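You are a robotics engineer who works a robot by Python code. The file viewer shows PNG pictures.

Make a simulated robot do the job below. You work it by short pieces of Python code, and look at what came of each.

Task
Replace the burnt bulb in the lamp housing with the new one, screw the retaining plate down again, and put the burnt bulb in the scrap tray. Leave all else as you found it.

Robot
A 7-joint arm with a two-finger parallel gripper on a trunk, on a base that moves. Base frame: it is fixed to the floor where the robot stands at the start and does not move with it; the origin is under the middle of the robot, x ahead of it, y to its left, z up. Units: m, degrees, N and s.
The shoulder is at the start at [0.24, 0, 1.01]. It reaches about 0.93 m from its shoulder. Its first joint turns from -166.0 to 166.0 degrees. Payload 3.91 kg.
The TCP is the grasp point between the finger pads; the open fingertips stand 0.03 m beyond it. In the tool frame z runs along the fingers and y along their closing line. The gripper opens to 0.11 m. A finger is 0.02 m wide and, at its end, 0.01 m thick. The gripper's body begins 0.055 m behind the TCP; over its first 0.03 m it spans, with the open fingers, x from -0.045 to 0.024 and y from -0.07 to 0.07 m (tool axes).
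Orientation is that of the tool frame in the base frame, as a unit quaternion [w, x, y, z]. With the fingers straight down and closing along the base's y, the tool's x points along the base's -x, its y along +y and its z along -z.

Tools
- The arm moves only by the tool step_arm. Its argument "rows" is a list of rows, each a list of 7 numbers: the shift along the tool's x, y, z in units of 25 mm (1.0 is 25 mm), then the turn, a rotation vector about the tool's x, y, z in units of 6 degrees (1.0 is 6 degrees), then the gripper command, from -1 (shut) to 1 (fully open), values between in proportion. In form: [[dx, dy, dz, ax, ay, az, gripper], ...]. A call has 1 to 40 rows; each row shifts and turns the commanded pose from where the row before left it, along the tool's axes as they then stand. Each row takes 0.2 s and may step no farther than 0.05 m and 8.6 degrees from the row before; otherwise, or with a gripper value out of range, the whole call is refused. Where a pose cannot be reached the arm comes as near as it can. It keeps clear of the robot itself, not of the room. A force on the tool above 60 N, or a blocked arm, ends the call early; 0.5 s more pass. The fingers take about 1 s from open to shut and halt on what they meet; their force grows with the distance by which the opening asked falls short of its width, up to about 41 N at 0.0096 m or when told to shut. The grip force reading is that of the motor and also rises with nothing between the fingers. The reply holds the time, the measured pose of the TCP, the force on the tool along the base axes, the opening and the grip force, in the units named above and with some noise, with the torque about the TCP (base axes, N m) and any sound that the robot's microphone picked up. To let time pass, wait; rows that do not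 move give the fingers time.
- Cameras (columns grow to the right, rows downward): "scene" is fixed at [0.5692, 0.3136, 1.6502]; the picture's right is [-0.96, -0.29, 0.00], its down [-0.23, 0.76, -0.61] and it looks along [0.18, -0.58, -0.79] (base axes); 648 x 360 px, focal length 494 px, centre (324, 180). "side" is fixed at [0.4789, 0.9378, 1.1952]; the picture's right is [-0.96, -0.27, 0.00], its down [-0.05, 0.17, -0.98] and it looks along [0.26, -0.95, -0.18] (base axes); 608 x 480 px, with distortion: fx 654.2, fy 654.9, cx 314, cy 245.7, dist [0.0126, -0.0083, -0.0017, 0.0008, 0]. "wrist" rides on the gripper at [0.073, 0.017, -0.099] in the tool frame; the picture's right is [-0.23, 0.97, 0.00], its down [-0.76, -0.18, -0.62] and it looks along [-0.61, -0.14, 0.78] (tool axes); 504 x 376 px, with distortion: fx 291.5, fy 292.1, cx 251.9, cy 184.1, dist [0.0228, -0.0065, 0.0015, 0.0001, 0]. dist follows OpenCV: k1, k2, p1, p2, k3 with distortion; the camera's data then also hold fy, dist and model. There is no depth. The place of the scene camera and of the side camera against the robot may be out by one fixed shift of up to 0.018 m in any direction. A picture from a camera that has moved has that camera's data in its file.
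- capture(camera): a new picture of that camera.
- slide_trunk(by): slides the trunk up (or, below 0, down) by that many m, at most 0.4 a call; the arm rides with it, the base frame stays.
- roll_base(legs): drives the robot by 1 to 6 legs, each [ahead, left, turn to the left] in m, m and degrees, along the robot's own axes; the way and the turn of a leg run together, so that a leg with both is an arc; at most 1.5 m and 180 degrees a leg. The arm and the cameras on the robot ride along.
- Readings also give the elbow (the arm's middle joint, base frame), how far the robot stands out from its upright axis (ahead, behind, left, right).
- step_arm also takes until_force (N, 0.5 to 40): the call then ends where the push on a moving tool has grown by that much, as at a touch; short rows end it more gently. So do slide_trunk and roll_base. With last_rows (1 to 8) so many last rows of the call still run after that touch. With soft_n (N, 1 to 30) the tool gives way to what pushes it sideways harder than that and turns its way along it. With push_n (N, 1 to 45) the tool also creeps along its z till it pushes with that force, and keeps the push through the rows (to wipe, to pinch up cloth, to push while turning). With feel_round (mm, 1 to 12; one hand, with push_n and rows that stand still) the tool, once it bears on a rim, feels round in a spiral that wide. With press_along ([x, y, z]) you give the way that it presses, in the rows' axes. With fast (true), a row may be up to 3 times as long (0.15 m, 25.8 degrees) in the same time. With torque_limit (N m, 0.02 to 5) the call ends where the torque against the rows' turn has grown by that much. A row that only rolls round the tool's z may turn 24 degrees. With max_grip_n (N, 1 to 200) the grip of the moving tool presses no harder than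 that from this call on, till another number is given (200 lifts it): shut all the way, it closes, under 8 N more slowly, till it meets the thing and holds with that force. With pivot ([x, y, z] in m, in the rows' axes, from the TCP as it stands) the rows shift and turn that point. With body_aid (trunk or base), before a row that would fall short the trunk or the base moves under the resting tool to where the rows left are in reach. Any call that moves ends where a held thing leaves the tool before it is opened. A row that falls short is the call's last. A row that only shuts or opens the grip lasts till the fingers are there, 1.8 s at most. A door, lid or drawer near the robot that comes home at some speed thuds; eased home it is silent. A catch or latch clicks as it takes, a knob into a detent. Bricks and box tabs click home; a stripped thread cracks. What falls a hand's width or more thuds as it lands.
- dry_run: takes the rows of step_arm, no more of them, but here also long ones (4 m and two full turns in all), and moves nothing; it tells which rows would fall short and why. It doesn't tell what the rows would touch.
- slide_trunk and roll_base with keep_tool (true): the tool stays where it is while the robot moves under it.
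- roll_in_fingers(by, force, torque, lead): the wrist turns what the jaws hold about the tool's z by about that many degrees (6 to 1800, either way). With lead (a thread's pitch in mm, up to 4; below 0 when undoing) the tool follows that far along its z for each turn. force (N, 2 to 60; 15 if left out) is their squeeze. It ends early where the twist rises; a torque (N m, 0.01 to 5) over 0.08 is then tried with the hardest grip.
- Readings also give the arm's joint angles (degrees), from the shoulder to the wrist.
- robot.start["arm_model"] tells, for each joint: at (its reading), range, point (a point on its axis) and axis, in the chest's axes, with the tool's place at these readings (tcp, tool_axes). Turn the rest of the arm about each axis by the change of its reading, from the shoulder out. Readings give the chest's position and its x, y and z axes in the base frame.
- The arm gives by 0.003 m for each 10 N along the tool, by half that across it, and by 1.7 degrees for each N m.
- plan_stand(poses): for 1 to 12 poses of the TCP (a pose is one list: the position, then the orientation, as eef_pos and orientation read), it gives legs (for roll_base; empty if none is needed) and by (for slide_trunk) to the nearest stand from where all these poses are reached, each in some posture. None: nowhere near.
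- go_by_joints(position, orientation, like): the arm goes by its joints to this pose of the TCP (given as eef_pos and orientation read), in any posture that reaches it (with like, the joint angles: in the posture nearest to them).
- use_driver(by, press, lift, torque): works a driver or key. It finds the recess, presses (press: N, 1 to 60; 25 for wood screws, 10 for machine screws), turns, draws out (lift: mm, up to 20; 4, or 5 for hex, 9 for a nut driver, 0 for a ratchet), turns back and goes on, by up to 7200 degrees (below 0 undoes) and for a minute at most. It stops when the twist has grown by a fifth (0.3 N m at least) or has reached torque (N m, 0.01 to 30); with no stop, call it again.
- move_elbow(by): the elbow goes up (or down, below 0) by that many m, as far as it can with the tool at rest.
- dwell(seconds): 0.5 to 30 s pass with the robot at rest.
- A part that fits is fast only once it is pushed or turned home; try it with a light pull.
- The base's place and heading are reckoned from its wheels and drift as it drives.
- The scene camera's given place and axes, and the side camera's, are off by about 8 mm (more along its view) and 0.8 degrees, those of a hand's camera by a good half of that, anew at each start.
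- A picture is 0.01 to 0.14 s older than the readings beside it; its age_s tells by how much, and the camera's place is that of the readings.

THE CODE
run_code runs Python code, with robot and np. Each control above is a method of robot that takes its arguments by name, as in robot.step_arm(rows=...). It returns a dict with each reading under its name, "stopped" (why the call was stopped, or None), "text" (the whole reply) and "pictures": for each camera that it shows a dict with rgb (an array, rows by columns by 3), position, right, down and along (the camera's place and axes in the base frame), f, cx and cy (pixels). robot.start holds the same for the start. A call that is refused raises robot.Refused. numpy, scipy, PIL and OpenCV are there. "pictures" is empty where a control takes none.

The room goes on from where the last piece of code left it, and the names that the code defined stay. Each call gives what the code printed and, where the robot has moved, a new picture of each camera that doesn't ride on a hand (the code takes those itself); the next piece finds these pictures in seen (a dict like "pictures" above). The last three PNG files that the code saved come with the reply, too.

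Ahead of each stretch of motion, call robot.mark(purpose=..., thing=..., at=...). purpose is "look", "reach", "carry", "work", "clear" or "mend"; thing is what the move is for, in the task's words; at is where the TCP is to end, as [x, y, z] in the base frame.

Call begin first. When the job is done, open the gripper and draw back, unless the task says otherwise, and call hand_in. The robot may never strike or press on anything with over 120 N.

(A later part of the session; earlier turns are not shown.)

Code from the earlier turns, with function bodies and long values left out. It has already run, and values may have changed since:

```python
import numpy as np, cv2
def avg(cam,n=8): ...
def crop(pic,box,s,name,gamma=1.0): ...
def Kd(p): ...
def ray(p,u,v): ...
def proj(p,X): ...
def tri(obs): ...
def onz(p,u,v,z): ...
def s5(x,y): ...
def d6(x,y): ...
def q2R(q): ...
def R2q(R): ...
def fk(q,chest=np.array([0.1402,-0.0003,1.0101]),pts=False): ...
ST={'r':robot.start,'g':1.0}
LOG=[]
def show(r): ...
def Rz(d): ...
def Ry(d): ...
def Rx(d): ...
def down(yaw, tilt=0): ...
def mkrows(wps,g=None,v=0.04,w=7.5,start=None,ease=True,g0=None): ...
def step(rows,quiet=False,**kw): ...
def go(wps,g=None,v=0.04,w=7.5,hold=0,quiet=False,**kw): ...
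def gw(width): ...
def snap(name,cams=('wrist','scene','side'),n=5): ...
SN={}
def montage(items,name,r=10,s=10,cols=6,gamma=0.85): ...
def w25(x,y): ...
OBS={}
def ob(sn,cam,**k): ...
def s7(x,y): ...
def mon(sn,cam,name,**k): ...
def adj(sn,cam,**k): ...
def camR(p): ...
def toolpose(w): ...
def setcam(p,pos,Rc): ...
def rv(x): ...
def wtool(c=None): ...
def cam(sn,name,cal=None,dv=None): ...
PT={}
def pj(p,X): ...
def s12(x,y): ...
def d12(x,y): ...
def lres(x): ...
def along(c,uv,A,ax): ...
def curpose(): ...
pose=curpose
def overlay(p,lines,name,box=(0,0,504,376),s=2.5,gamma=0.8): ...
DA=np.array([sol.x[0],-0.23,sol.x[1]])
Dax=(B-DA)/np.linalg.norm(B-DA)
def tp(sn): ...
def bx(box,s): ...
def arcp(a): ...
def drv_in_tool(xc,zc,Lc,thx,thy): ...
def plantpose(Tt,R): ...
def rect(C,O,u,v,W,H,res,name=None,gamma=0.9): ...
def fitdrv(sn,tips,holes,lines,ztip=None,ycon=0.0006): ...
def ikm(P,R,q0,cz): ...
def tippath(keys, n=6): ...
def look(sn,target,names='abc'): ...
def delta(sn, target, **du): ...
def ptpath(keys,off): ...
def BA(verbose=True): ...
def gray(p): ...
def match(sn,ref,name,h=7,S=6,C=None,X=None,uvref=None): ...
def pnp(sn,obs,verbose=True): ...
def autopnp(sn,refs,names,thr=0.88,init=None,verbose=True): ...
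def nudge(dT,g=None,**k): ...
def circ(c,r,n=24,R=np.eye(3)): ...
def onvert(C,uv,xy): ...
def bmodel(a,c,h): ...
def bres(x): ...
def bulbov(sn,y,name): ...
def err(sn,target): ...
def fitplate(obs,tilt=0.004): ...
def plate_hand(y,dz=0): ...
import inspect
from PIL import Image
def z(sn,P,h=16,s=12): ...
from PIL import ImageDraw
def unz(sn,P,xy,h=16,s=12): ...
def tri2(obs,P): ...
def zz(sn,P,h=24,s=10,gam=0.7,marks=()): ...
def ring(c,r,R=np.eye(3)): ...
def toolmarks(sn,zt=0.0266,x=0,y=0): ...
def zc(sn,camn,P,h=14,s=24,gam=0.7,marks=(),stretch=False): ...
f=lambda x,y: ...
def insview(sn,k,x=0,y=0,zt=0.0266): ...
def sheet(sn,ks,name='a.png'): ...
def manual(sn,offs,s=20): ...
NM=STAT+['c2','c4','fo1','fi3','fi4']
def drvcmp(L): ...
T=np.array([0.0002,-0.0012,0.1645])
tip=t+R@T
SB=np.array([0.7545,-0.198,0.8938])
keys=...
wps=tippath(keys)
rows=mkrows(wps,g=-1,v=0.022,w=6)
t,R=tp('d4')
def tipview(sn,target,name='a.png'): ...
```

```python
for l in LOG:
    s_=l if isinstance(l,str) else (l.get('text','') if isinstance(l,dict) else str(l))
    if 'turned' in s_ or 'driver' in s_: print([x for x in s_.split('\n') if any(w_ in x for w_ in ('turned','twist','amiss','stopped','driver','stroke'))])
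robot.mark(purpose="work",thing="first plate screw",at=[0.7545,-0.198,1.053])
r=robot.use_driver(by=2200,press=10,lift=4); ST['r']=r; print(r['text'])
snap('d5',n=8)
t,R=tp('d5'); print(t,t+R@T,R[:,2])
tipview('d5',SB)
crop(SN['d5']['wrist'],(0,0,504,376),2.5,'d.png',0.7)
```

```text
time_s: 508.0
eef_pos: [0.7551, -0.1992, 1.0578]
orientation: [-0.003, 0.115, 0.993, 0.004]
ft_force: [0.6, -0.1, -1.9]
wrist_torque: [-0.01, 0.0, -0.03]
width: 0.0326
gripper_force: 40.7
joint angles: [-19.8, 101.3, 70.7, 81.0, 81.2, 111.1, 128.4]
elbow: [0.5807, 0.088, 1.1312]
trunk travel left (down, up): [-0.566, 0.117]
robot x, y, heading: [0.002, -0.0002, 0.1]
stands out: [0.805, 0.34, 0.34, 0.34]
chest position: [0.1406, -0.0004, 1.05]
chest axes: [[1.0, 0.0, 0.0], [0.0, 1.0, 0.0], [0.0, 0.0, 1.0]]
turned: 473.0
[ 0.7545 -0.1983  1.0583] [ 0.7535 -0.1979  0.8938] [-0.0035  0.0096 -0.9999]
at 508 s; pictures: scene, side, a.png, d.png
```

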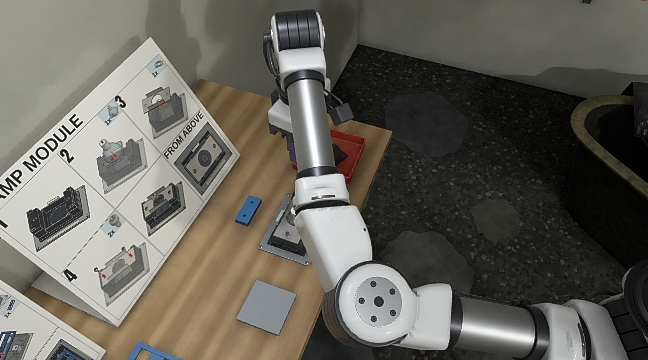

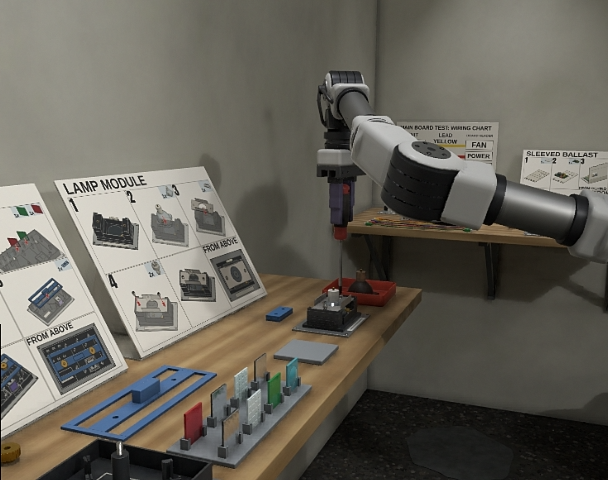

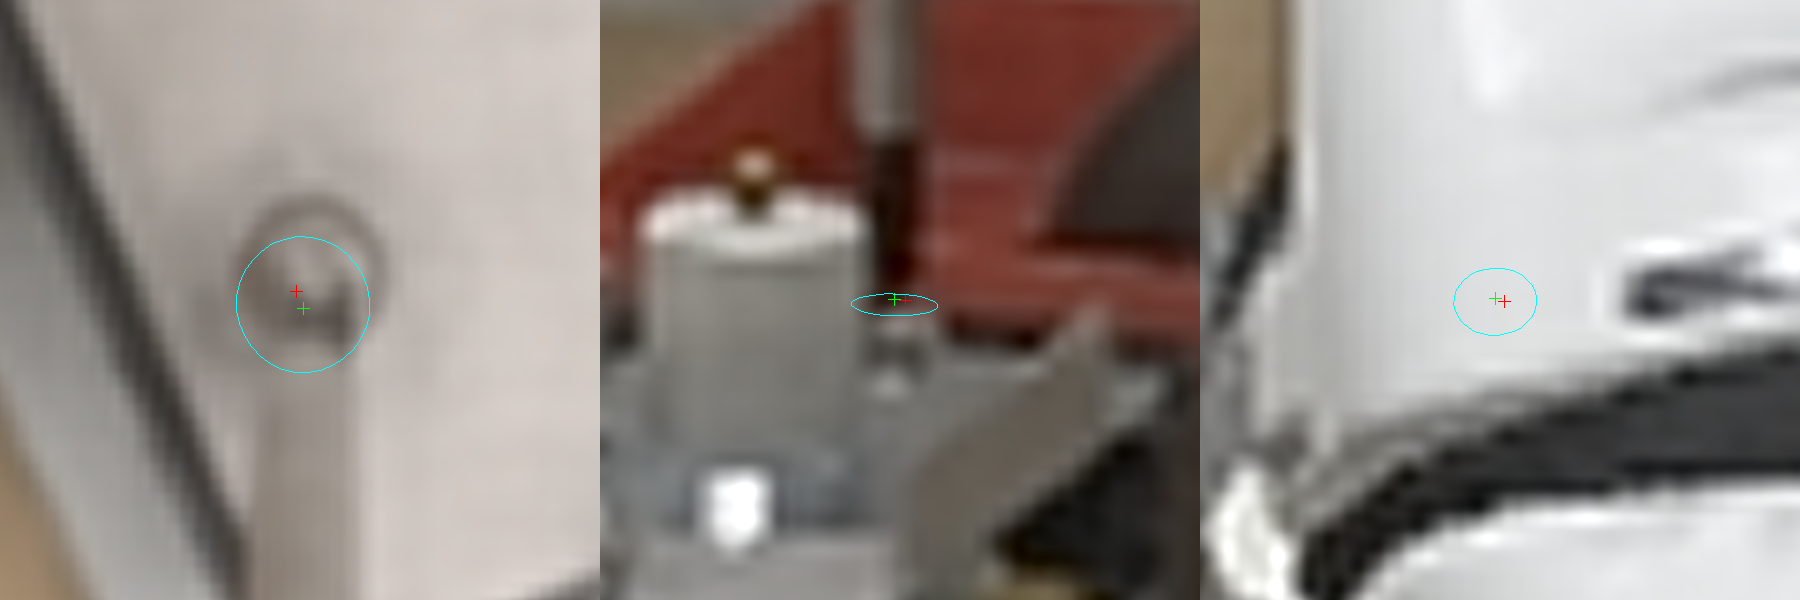

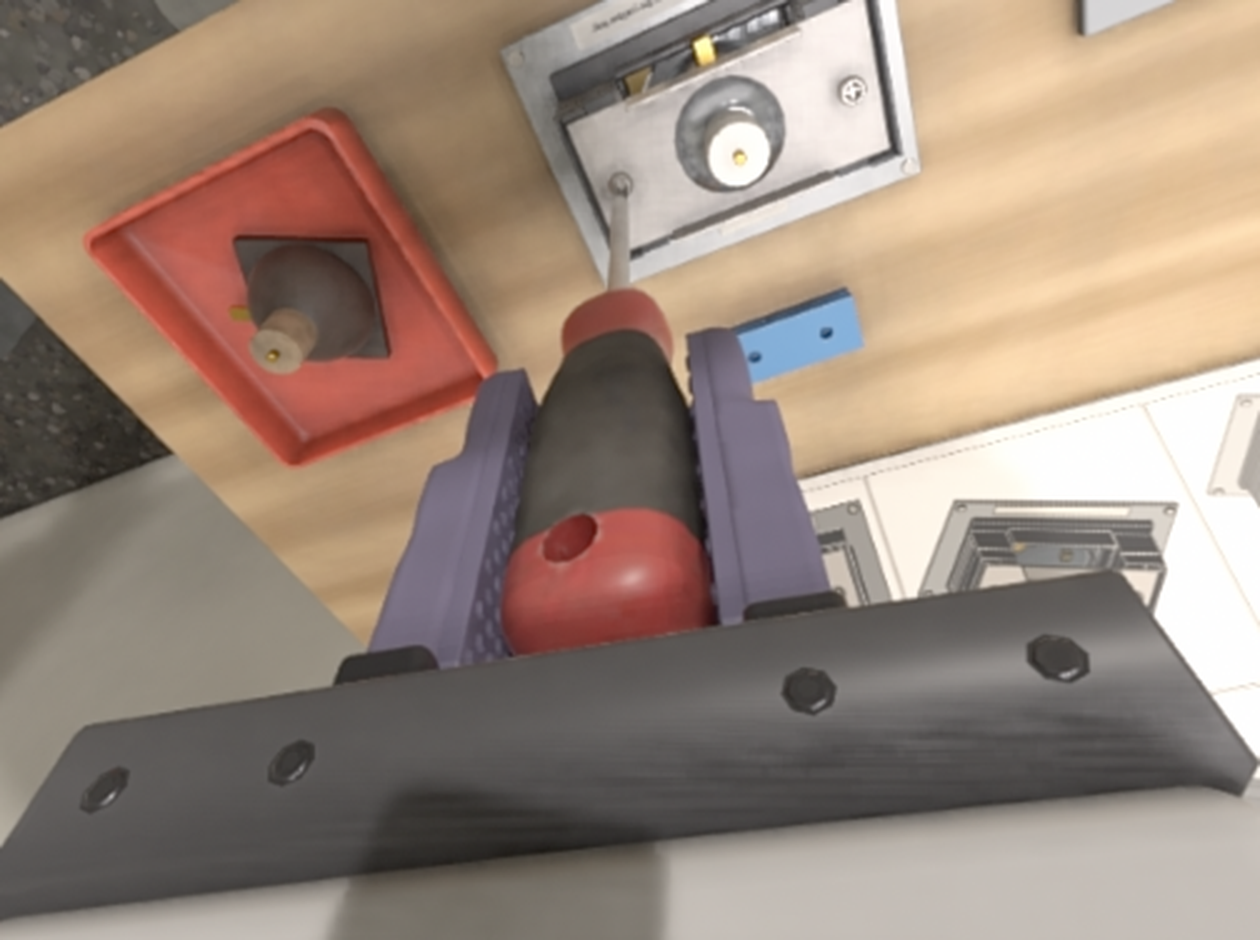

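```python
r=robot.use_driver(by=2200,press=10,lift=4); ST['r']=r; print(r['text'])
snap('d6',n=8)
t,R=tp('d6'); print(t,t+R@T,R[:,2])
tipview('d6',PT['sB'])
crop(SN['d6']['wrist'],(0,0,504,376),2.5,'d.png',0.7)
```

```text
time_s: 549.5
eef_pos: [0.7559, -0.1985, 1.0529]
orientation: [-0.003, -0.212, 0.977, 0.003]
ft_force: [-0.2, 0.1, 0.4]
wrist_torque: [-0.01, 0.0, -0.01]
width: 0.0326
gripper_force: 41.4
joint angles: [-21.3, 104.7, 75.5, 81.5, 76.9, 106.5, 91.5]
elbow: [0.5756, 0.091, 1.1507]
trunk travel left (down, up): [-0.566, 0.117]
robot x, y, heading: [0.002, -0.0002, 0.1]
stands out: [0.805, 0.34, 0.34, 0.34]
chest position: [0.1405, -0.0004, 1.0496]
chest axes: [[1.0, 0.0, 0.0001], [0.0, 1.0, 0.0], [-0.0001, 0.0, 1.0]]
turned: 792.0
stopped: the twist has grown
[ 0.7556 -0.199   1.0526] [ 0.7551 -0.1991  0.8881] [-0.0049  0.0067 -1.    ]
at 549 s; pictures: scene, side, a.png, d.png
```

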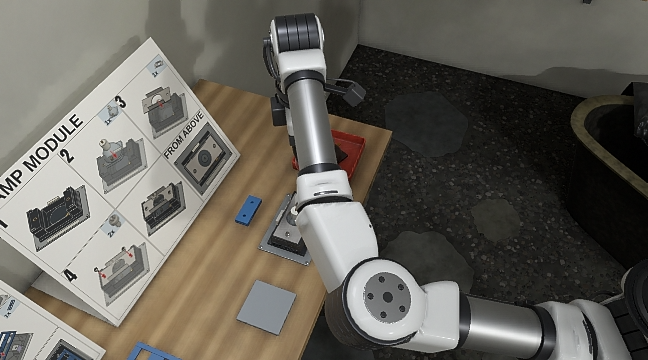

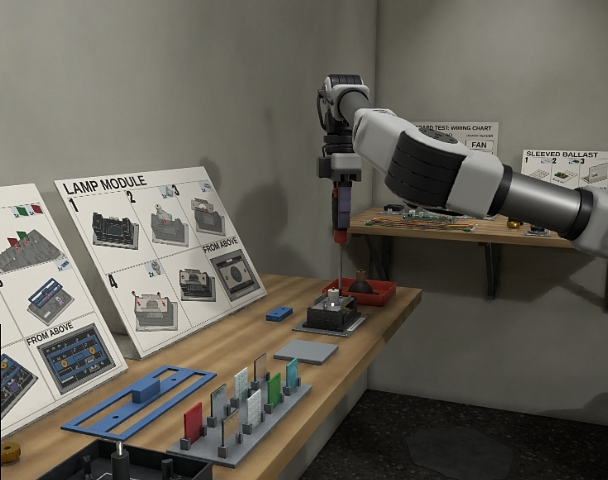

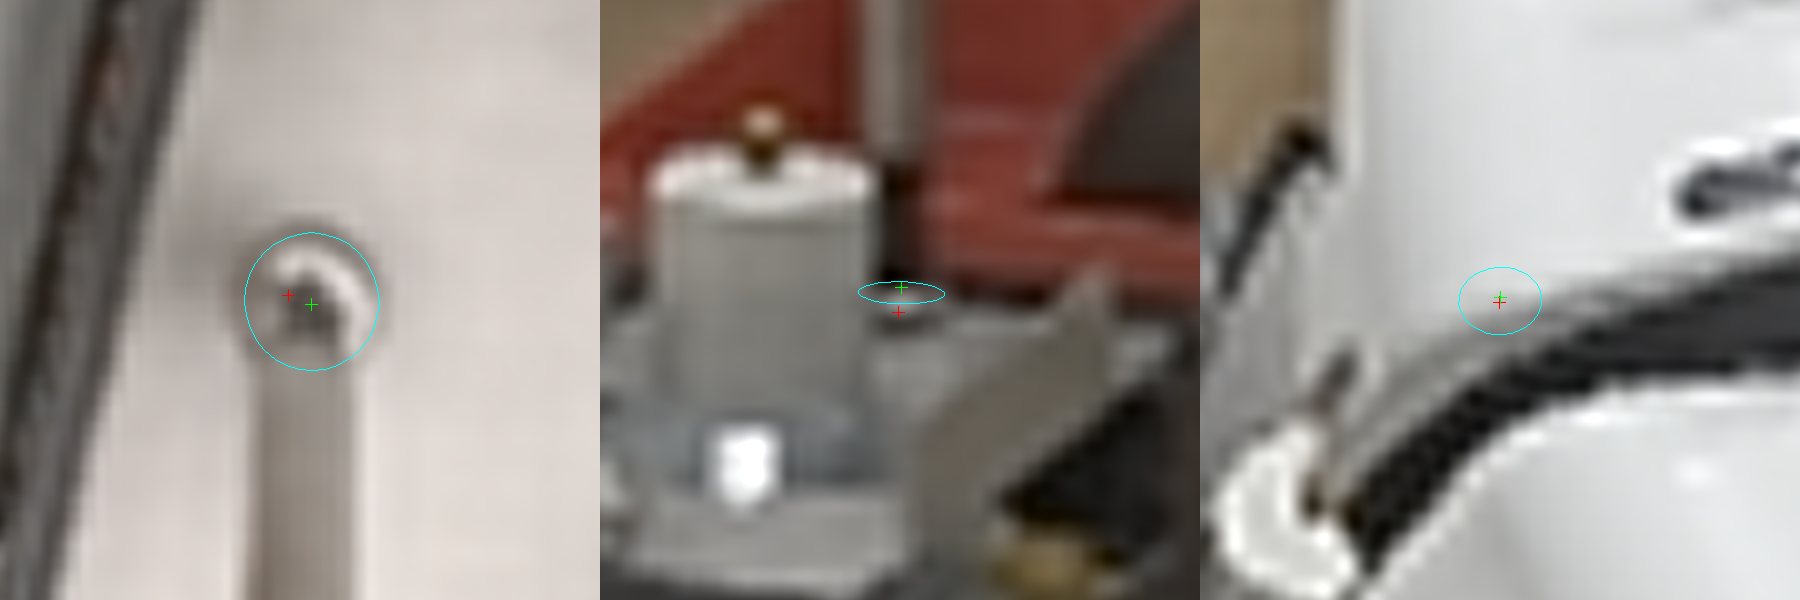

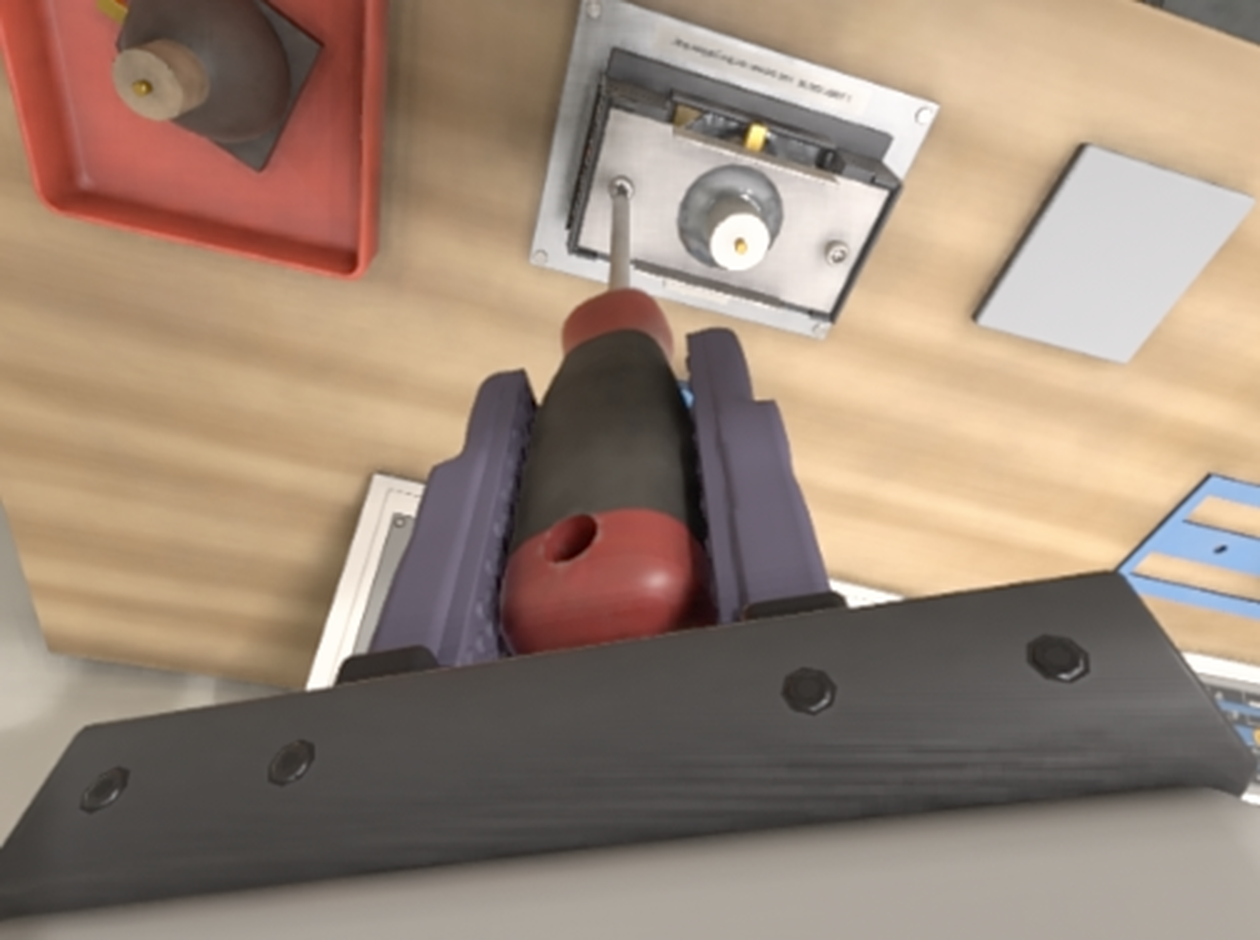

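```python
T=np.array([-0.0006,-0.0007,0.165])
t,R=pose(); tip=t+R@T
SA=np.array([0.7612,-0.1141,0.8942])
keys=[(tip+[0,0,0.014],R),(np.array([0.756,-0.185,0.927]),down(55)),(np.array([0.758,-0.156,0.932]),down(100)),(np.array([0.7605,-0.124,0.927]),down(148)),(np.array([0.7612,-0.1145,0.912]),down(168)),(SA+[0,0,0.0075],down(170))]
wps=tippath(keys)
rows=mkrows(wps,g=-1,v=0.02,w=8.2)
print(len(rows),robot.dry_run(rows=rows)['text'])
robot.mark(purpose="carry",thing="screwdriver",at=list(np.round(wps[-1][0],4)))
step(rows)
snap('d7',n=8)
r=autopnp('d7',['s1'],NM)
t,R=tp('d7'); print(t,t+R@T,R[:,2])
tipview('d7',SA)
crop(SN['d7']['wrist'],(0,0,504,376),2.5,'d.png',0.7)
W=Image.new('RGB',(480*4,480))
for i,s_ in enumerate(['d7','s1','w3','w2']):
    W.paste(zc(s_,'wrist',PT['sB'],h=10,s=24,stretch=True,gam=1.3),(480*i,0))
W.save('b.png')
```

```text
20 every row is in reach
{'stopped': None, 'time_s': 553.9, 'eef_pos': [0.7615, -0.1139, 1.0662], 'orientation': [0.001, 0.996, -0.084, 0.0], 'ft_force': [0.5, -0.8, -0.6], 'wrist_torque': [0.0, -0.05, 0.01], 'width': 0.0326, 'gripper_force': 40.6, 'joint angles': [-34.6, 115.1, 83.3, 85.5, 65.3, 97.8, -44.5], 'elbow': [0.5284, 0.153, 1.2052]}
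["joints allow a turn about the tool's z of: [220.0, -130.0]"]
dv [ 0.0007 -0.0006  0.0023 -0.     -0.0008 -0.0005] sd [0.0007 0.0006 0.0017] {'c3': [-0.4, -0.1], 'fo1': [0.3, 0.1]}
[ 0.7605 -0.1144  1.0674] [ 0.7602 -0.1138  0.9024] [ 0.0008 -0.001  -1.    ]
Traceback (most recent call last):
  File "code130", line 17, in <module>
    W.paste(zc(s_,'wrist',PT['sB'],h=10,s=24,stretch=True,gam=1.3),(480*i,0))
            ~~^^^^^^^^^^^^^^^^^^^^^^^^^^^^^^^^^^^^^^^^^^^^^^^^^^^^
  File "code104", line 4, in zc
    w=a[int(u[1]-h):int(u[1]+h),int(u[0]-h):int(u[0]+h)]; lo,hi=np.percentile(w,1),np.percentile(w,99); a=np.clip((a-lo)/(hi-lo),0,1)
                                                                ~~~~~~~~~~~~~^^^^^
IndexError: index -1 is out of bounds for axis 0 with size 0
at 554 s; pictures: scene, side, a.png, d.png
```

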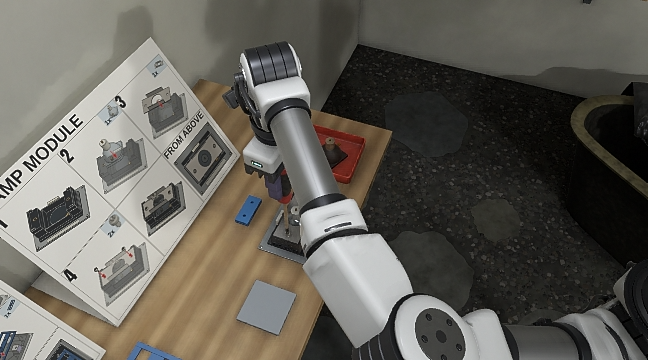

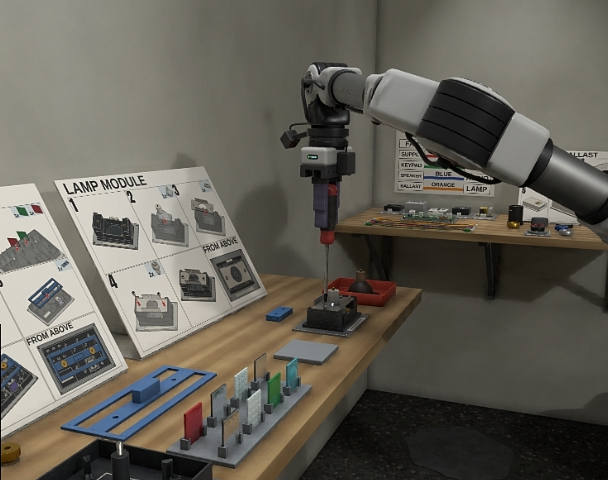

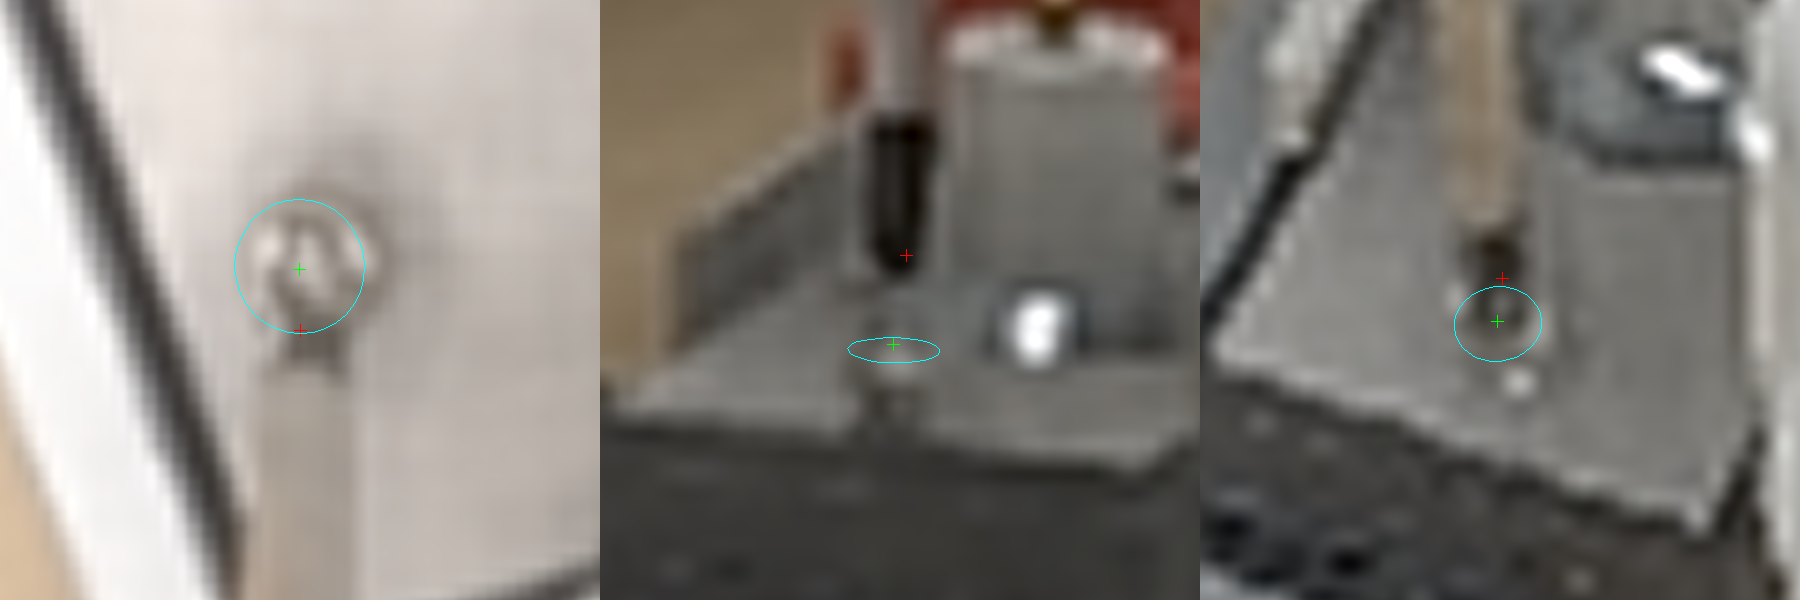

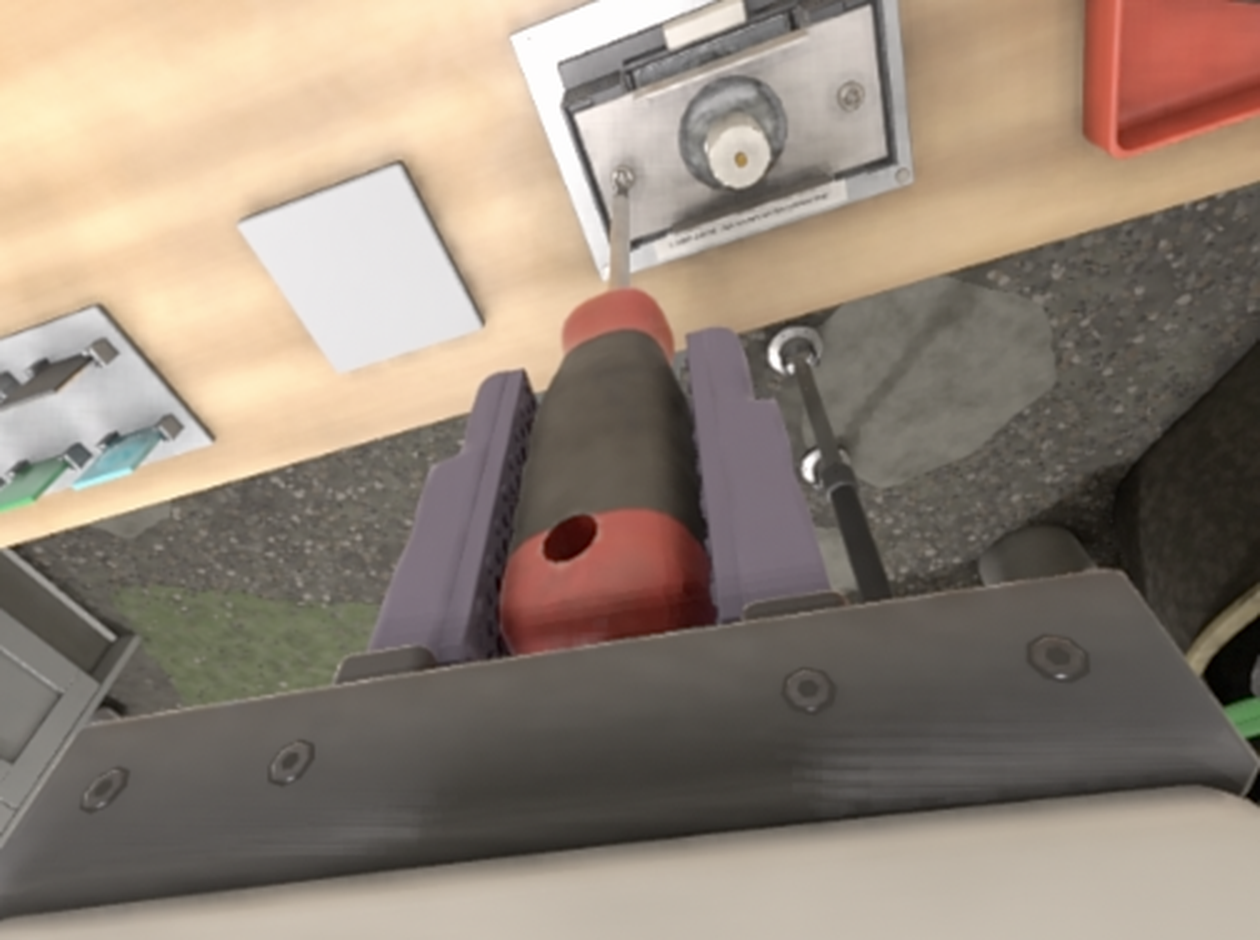

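```python
robot.mark(purpose="work",thing="second plate screw",at=[0.7612,-0.1141,1.053])
r=robot.use_driver(by=2200,press=10,lift=4); ST['r']=r; print(r['text'])
snap('d8',n=8)
t,R=tp('d8'); print(t,t+R@T,R[:,2])
tipview('d8',SA)
crop(SN['d8']['wrist'],(0,0,504,376),2.5,'d.png',0.7)
```

```text
time_s: 618.1
eef_pos: [0.761, -0.1133, 1.0583]
orientation: [-0.005, 0.029, 1.0, 0.001]
ft_force: [0.0, 0.3, -0.6]
wrist_torque: [-0.01, -0.01, 0.0]
width: 0.0326
gripper_force: 40.8
joint angles: [-30.4, 99.8, 68.6, 85.3, 81.0, 112.3, 124.9]
elbow: [0.5613, 0.1505, 1.1233]
trunk travel left (down, up): [-0.567, 0.116]
robot x, y, heading: [0.002, -0.0002, 0.1]
stands out: [0.815, 0.34, 0.34, 0.34]
chest position: [0.1401, -0.0005, 1.0509]
chest axes: [[1.0, 0.0, -0.0001], [0.0, 1.0, 0.0001], [0.0001, -0.0001, 1.0]]
turned: 746.0
[ 0.762  -0.1138  1.059 ] [ 0.7615 -0.1141  0.894 ] [-0.0065  0.0031 -1.    ]
at 618 s; pictures: scene, side, a.png, d.png
```

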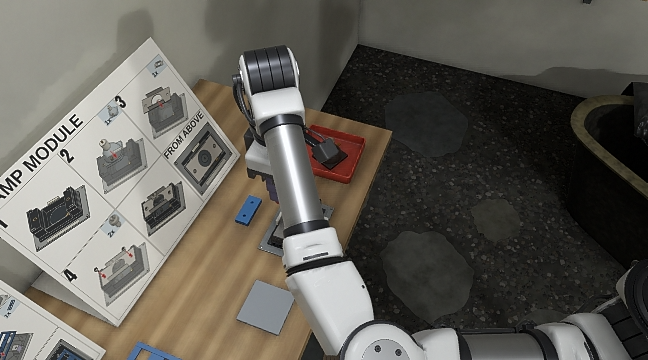

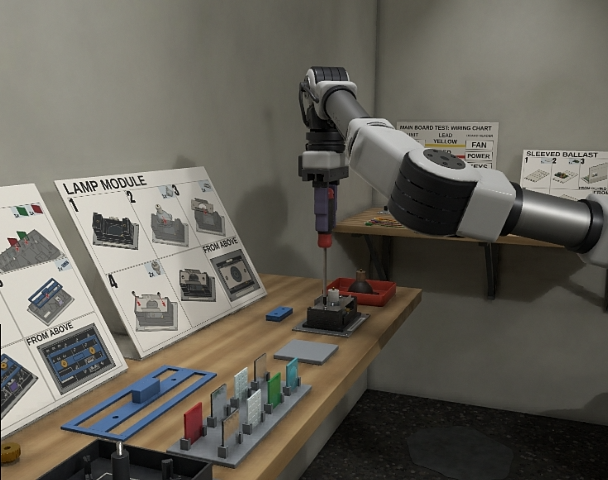

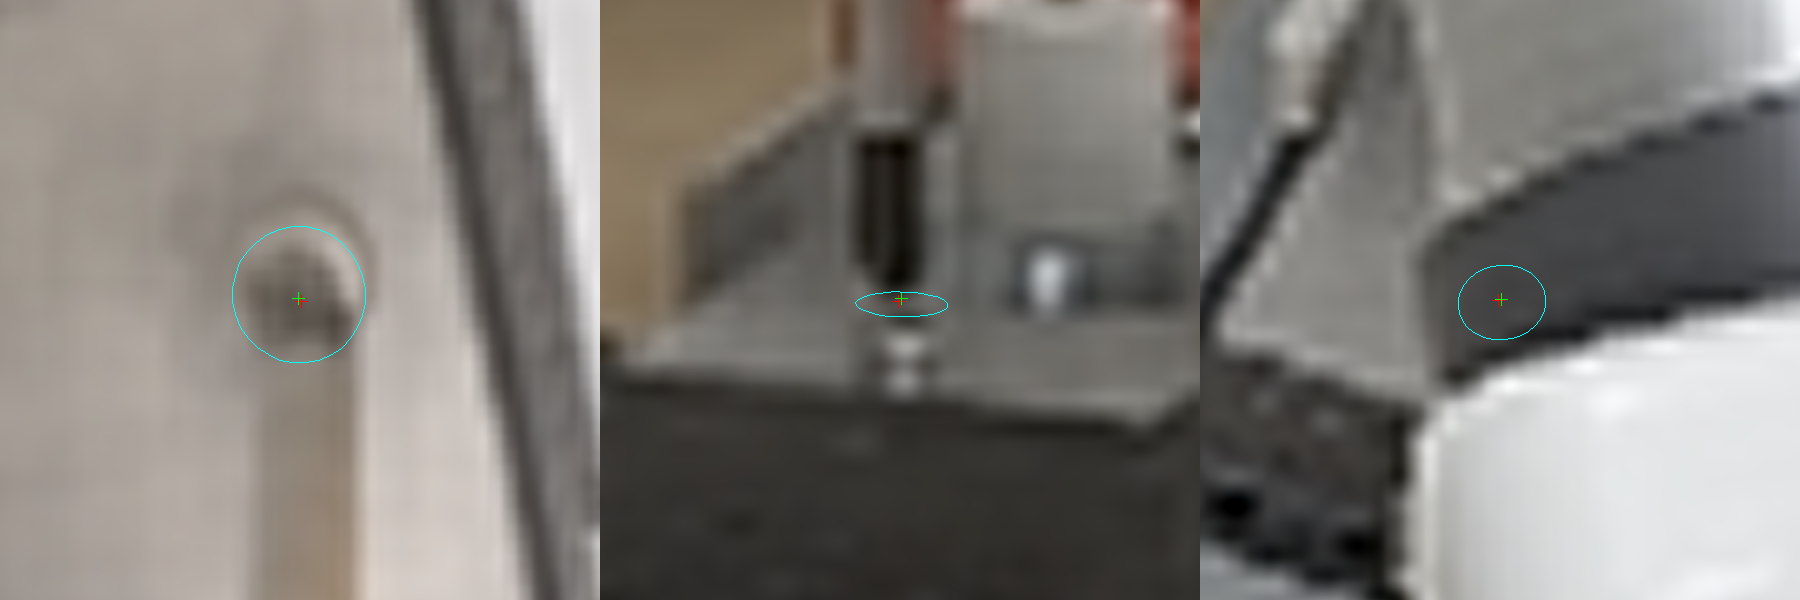

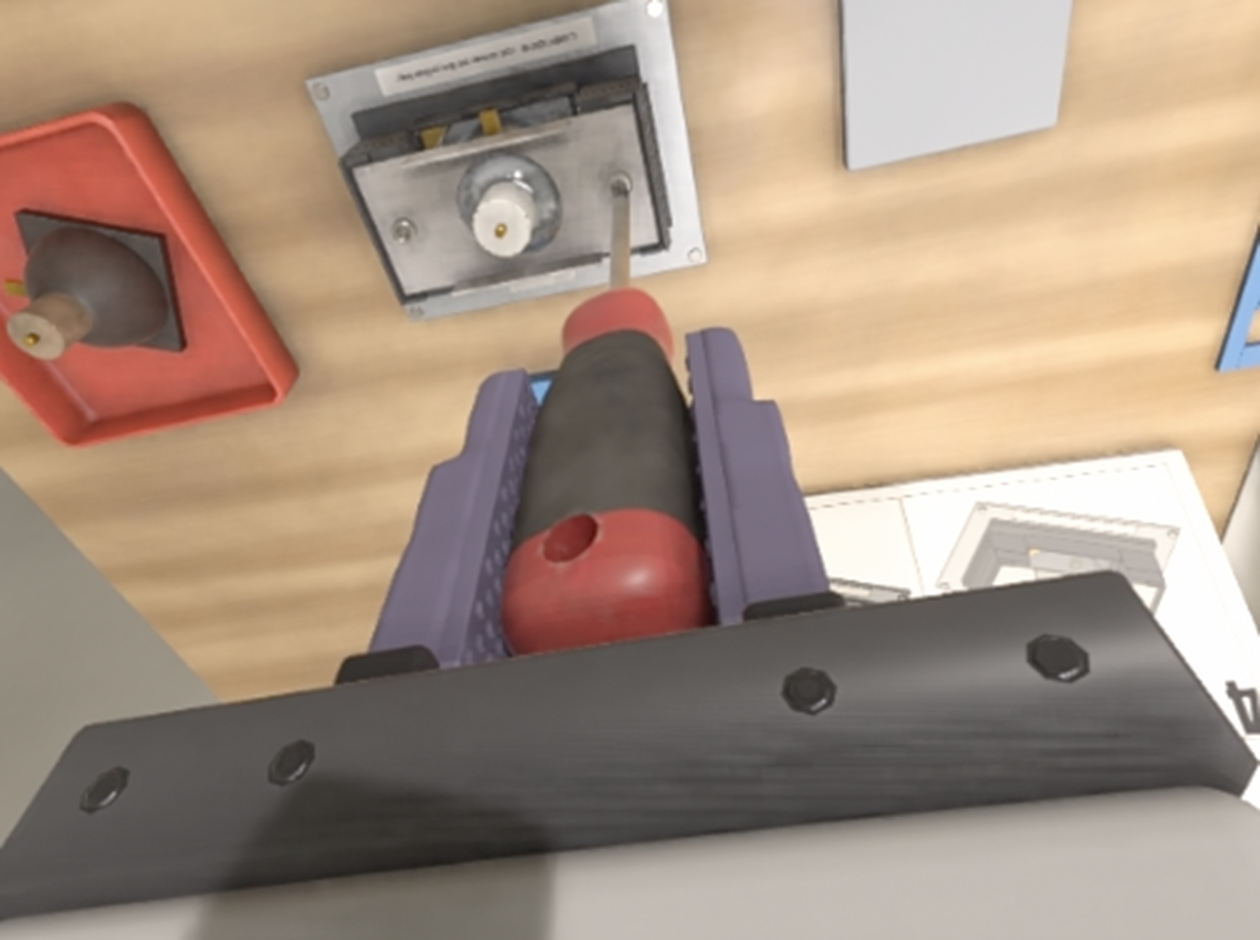

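```python
r=robot.use_driver(by=2200,press=10,lift=4); ST['r']=r; print(r['text'])
snap('d9',n=8)
t,R=tp('d9'); print(t,t+R@T,R[:,2])
tipview('d9',PT['sA'])
crop(SN['d9']['wrist'],(0,0,504,376),2.5,'d.png',0.7)
```

```text
time_s: 667.3
eef_pos: [0.7616, -0.1135, 1.0522]
orientation: [0.003, 0.835, -0.55, 0.003]
ft_force: [-0.7, 0.7, -0.8]
wrist_torque: [0.02, -0.01, 0.0]
width: 0.0326
gripper_force: 41.1
joint angles: [-33.6, 106.3, 76.1, 86.9, 73.9, 103.7, 9.4]
elbow: [0.5458, 0.1607, 1.1583]
trunk travel left (down, up): [-0.565, 0.117]
robot x, y, heading: [0.002, -0.0002, 0.1]
stands out: [0.822, 0.34, 0.34, 0.34]
chest position: [0.1396, 0.0004, 1.0509]
chest axes: [[1.0, 0.0, 0.0001], [0.0, 1.0, 0.0], [-0.0001, 0.0, 1.0]]
turned: 792.0
stopped: the twist has grown
[ 0.7607 -0.1133  1.0521] [ 0.7617 -0.1135  0.8871] [ 0.0036 -0.0066 -1.    ]
at 667 s; pictures: scene, side, a.png, d.png
```

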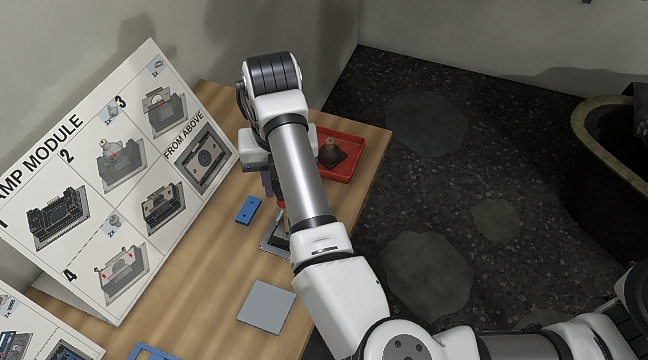

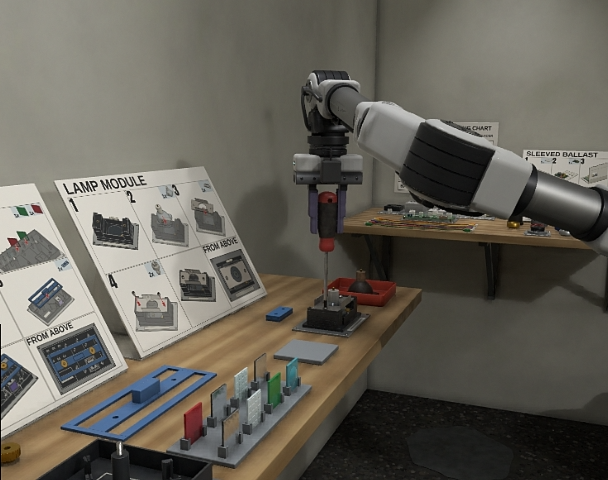

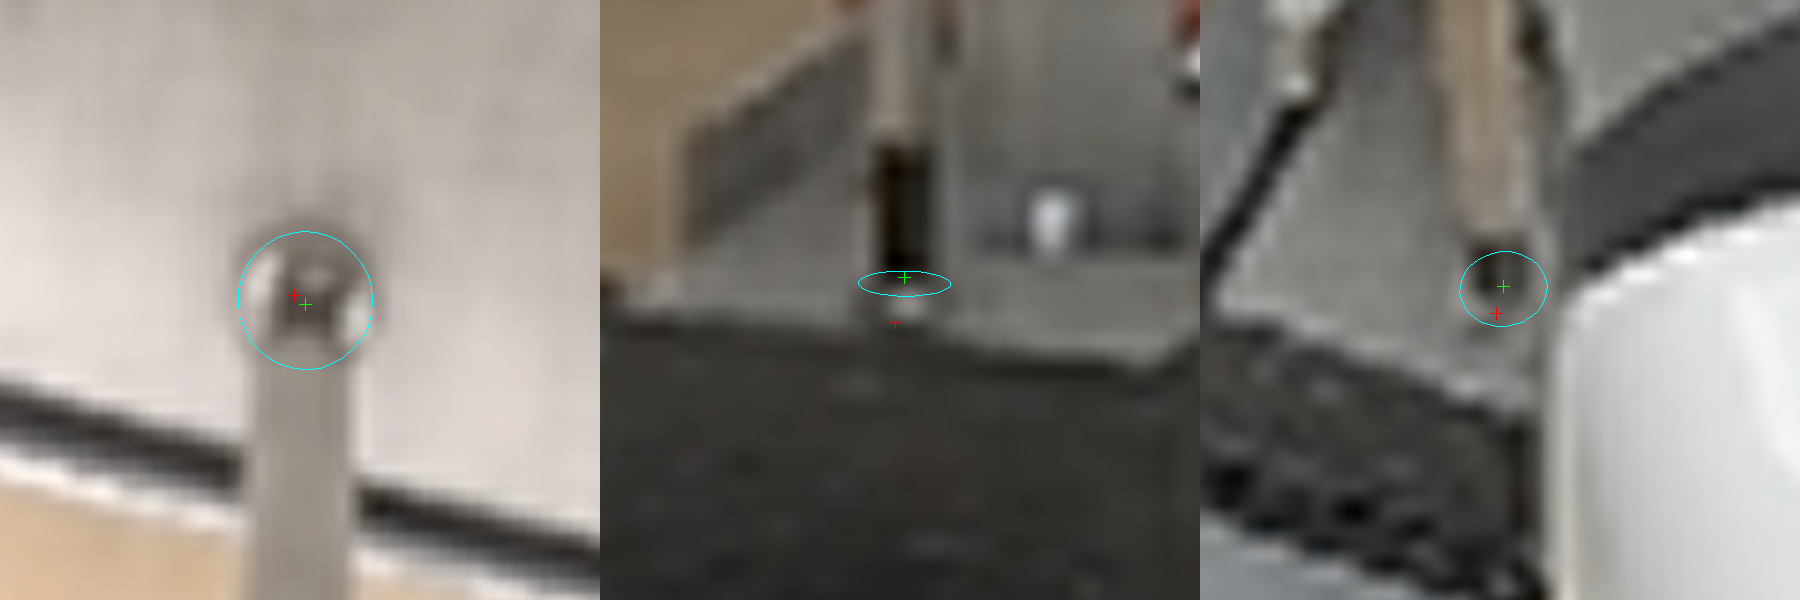

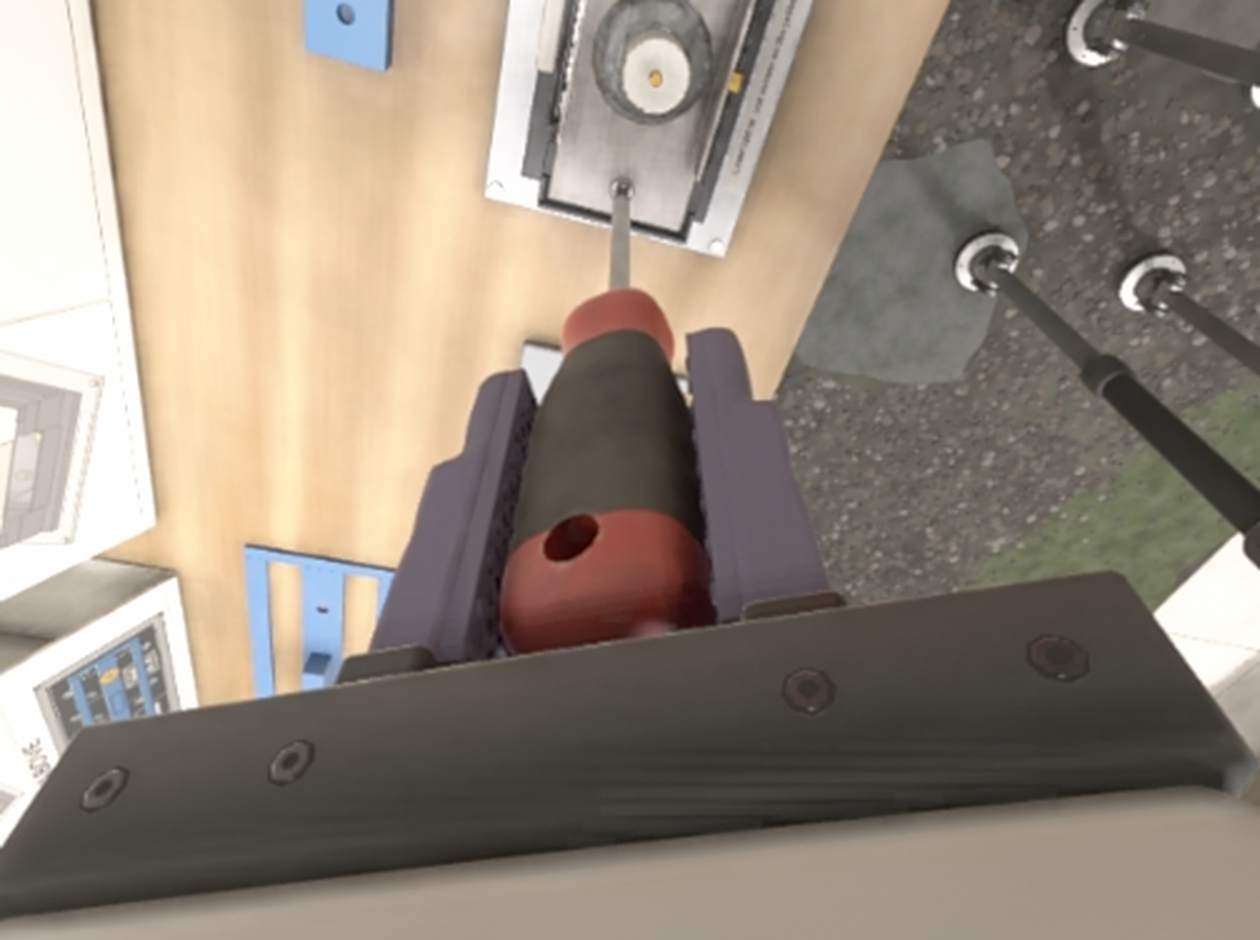

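```python
t,R=tp('d3')
mk=[]
for z_ in (0.03,0,-0.055,-0.085,-0.15,-0.2,-0.25):
    mk.append(('lime',[t+R@np.array([x_,0,z_]) for x_ in (-0.06,0.06)]))
for x_ in (-0.06,-0.045,-0.024,0,0.024):
    mk.append(('cyan',[t+R@np.array([x_,0,z_]) for z_ in (0.03,-0.25)]))
zc('d3','side',t+R@np.array([0,0,-0.1]),h=90,s=6,marks=mk,gam=0.6).save('a.png')
for s_ in ['w3','g1','g2','g3']:
    t,R=tp(s_); print(s_,np.round(t,4),np.round(R[:,2],3),[k[2] for k in OBS if k[0]==s_ and k[1]=='wrist'])
crop(SN['g1']['wrist'],(0,0,504,376),2.5,'b.png',0.7)
W=Image.new('RGB',(480*4,480))
for i,(s_,k) in enumerate([('d7','sB'),('s1','sB'),('d8','sB'),('s1','sA')]):
    W.paste(zc(s_,'wrist',PT[k],h=10,s=24,stretch=True,gam=1.3),(480*i,0))
W.save('c.png')
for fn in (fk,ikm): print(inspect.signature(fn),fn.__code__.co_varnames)
print(DA,Dax)
```

```text
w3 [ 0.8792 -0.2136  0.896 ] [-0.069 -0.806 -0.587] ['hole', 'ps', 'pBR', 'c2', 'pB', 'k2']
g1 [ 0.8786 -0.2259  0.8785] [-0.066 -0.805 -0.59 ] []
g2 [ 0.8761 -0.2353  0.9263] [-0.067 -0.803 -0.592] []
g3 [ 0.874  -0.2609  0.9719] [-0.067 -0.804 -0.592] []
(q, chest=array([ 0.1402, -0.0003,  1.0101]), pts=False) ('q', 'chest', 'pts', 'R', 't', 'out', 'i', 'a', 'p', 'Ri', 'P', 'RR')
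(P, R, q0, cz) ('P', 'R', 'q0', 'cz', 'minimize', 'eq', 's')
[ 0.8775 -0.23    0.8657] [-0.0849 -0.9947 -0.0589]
at 667 s; pictures: a.png, b.png, c.png
```

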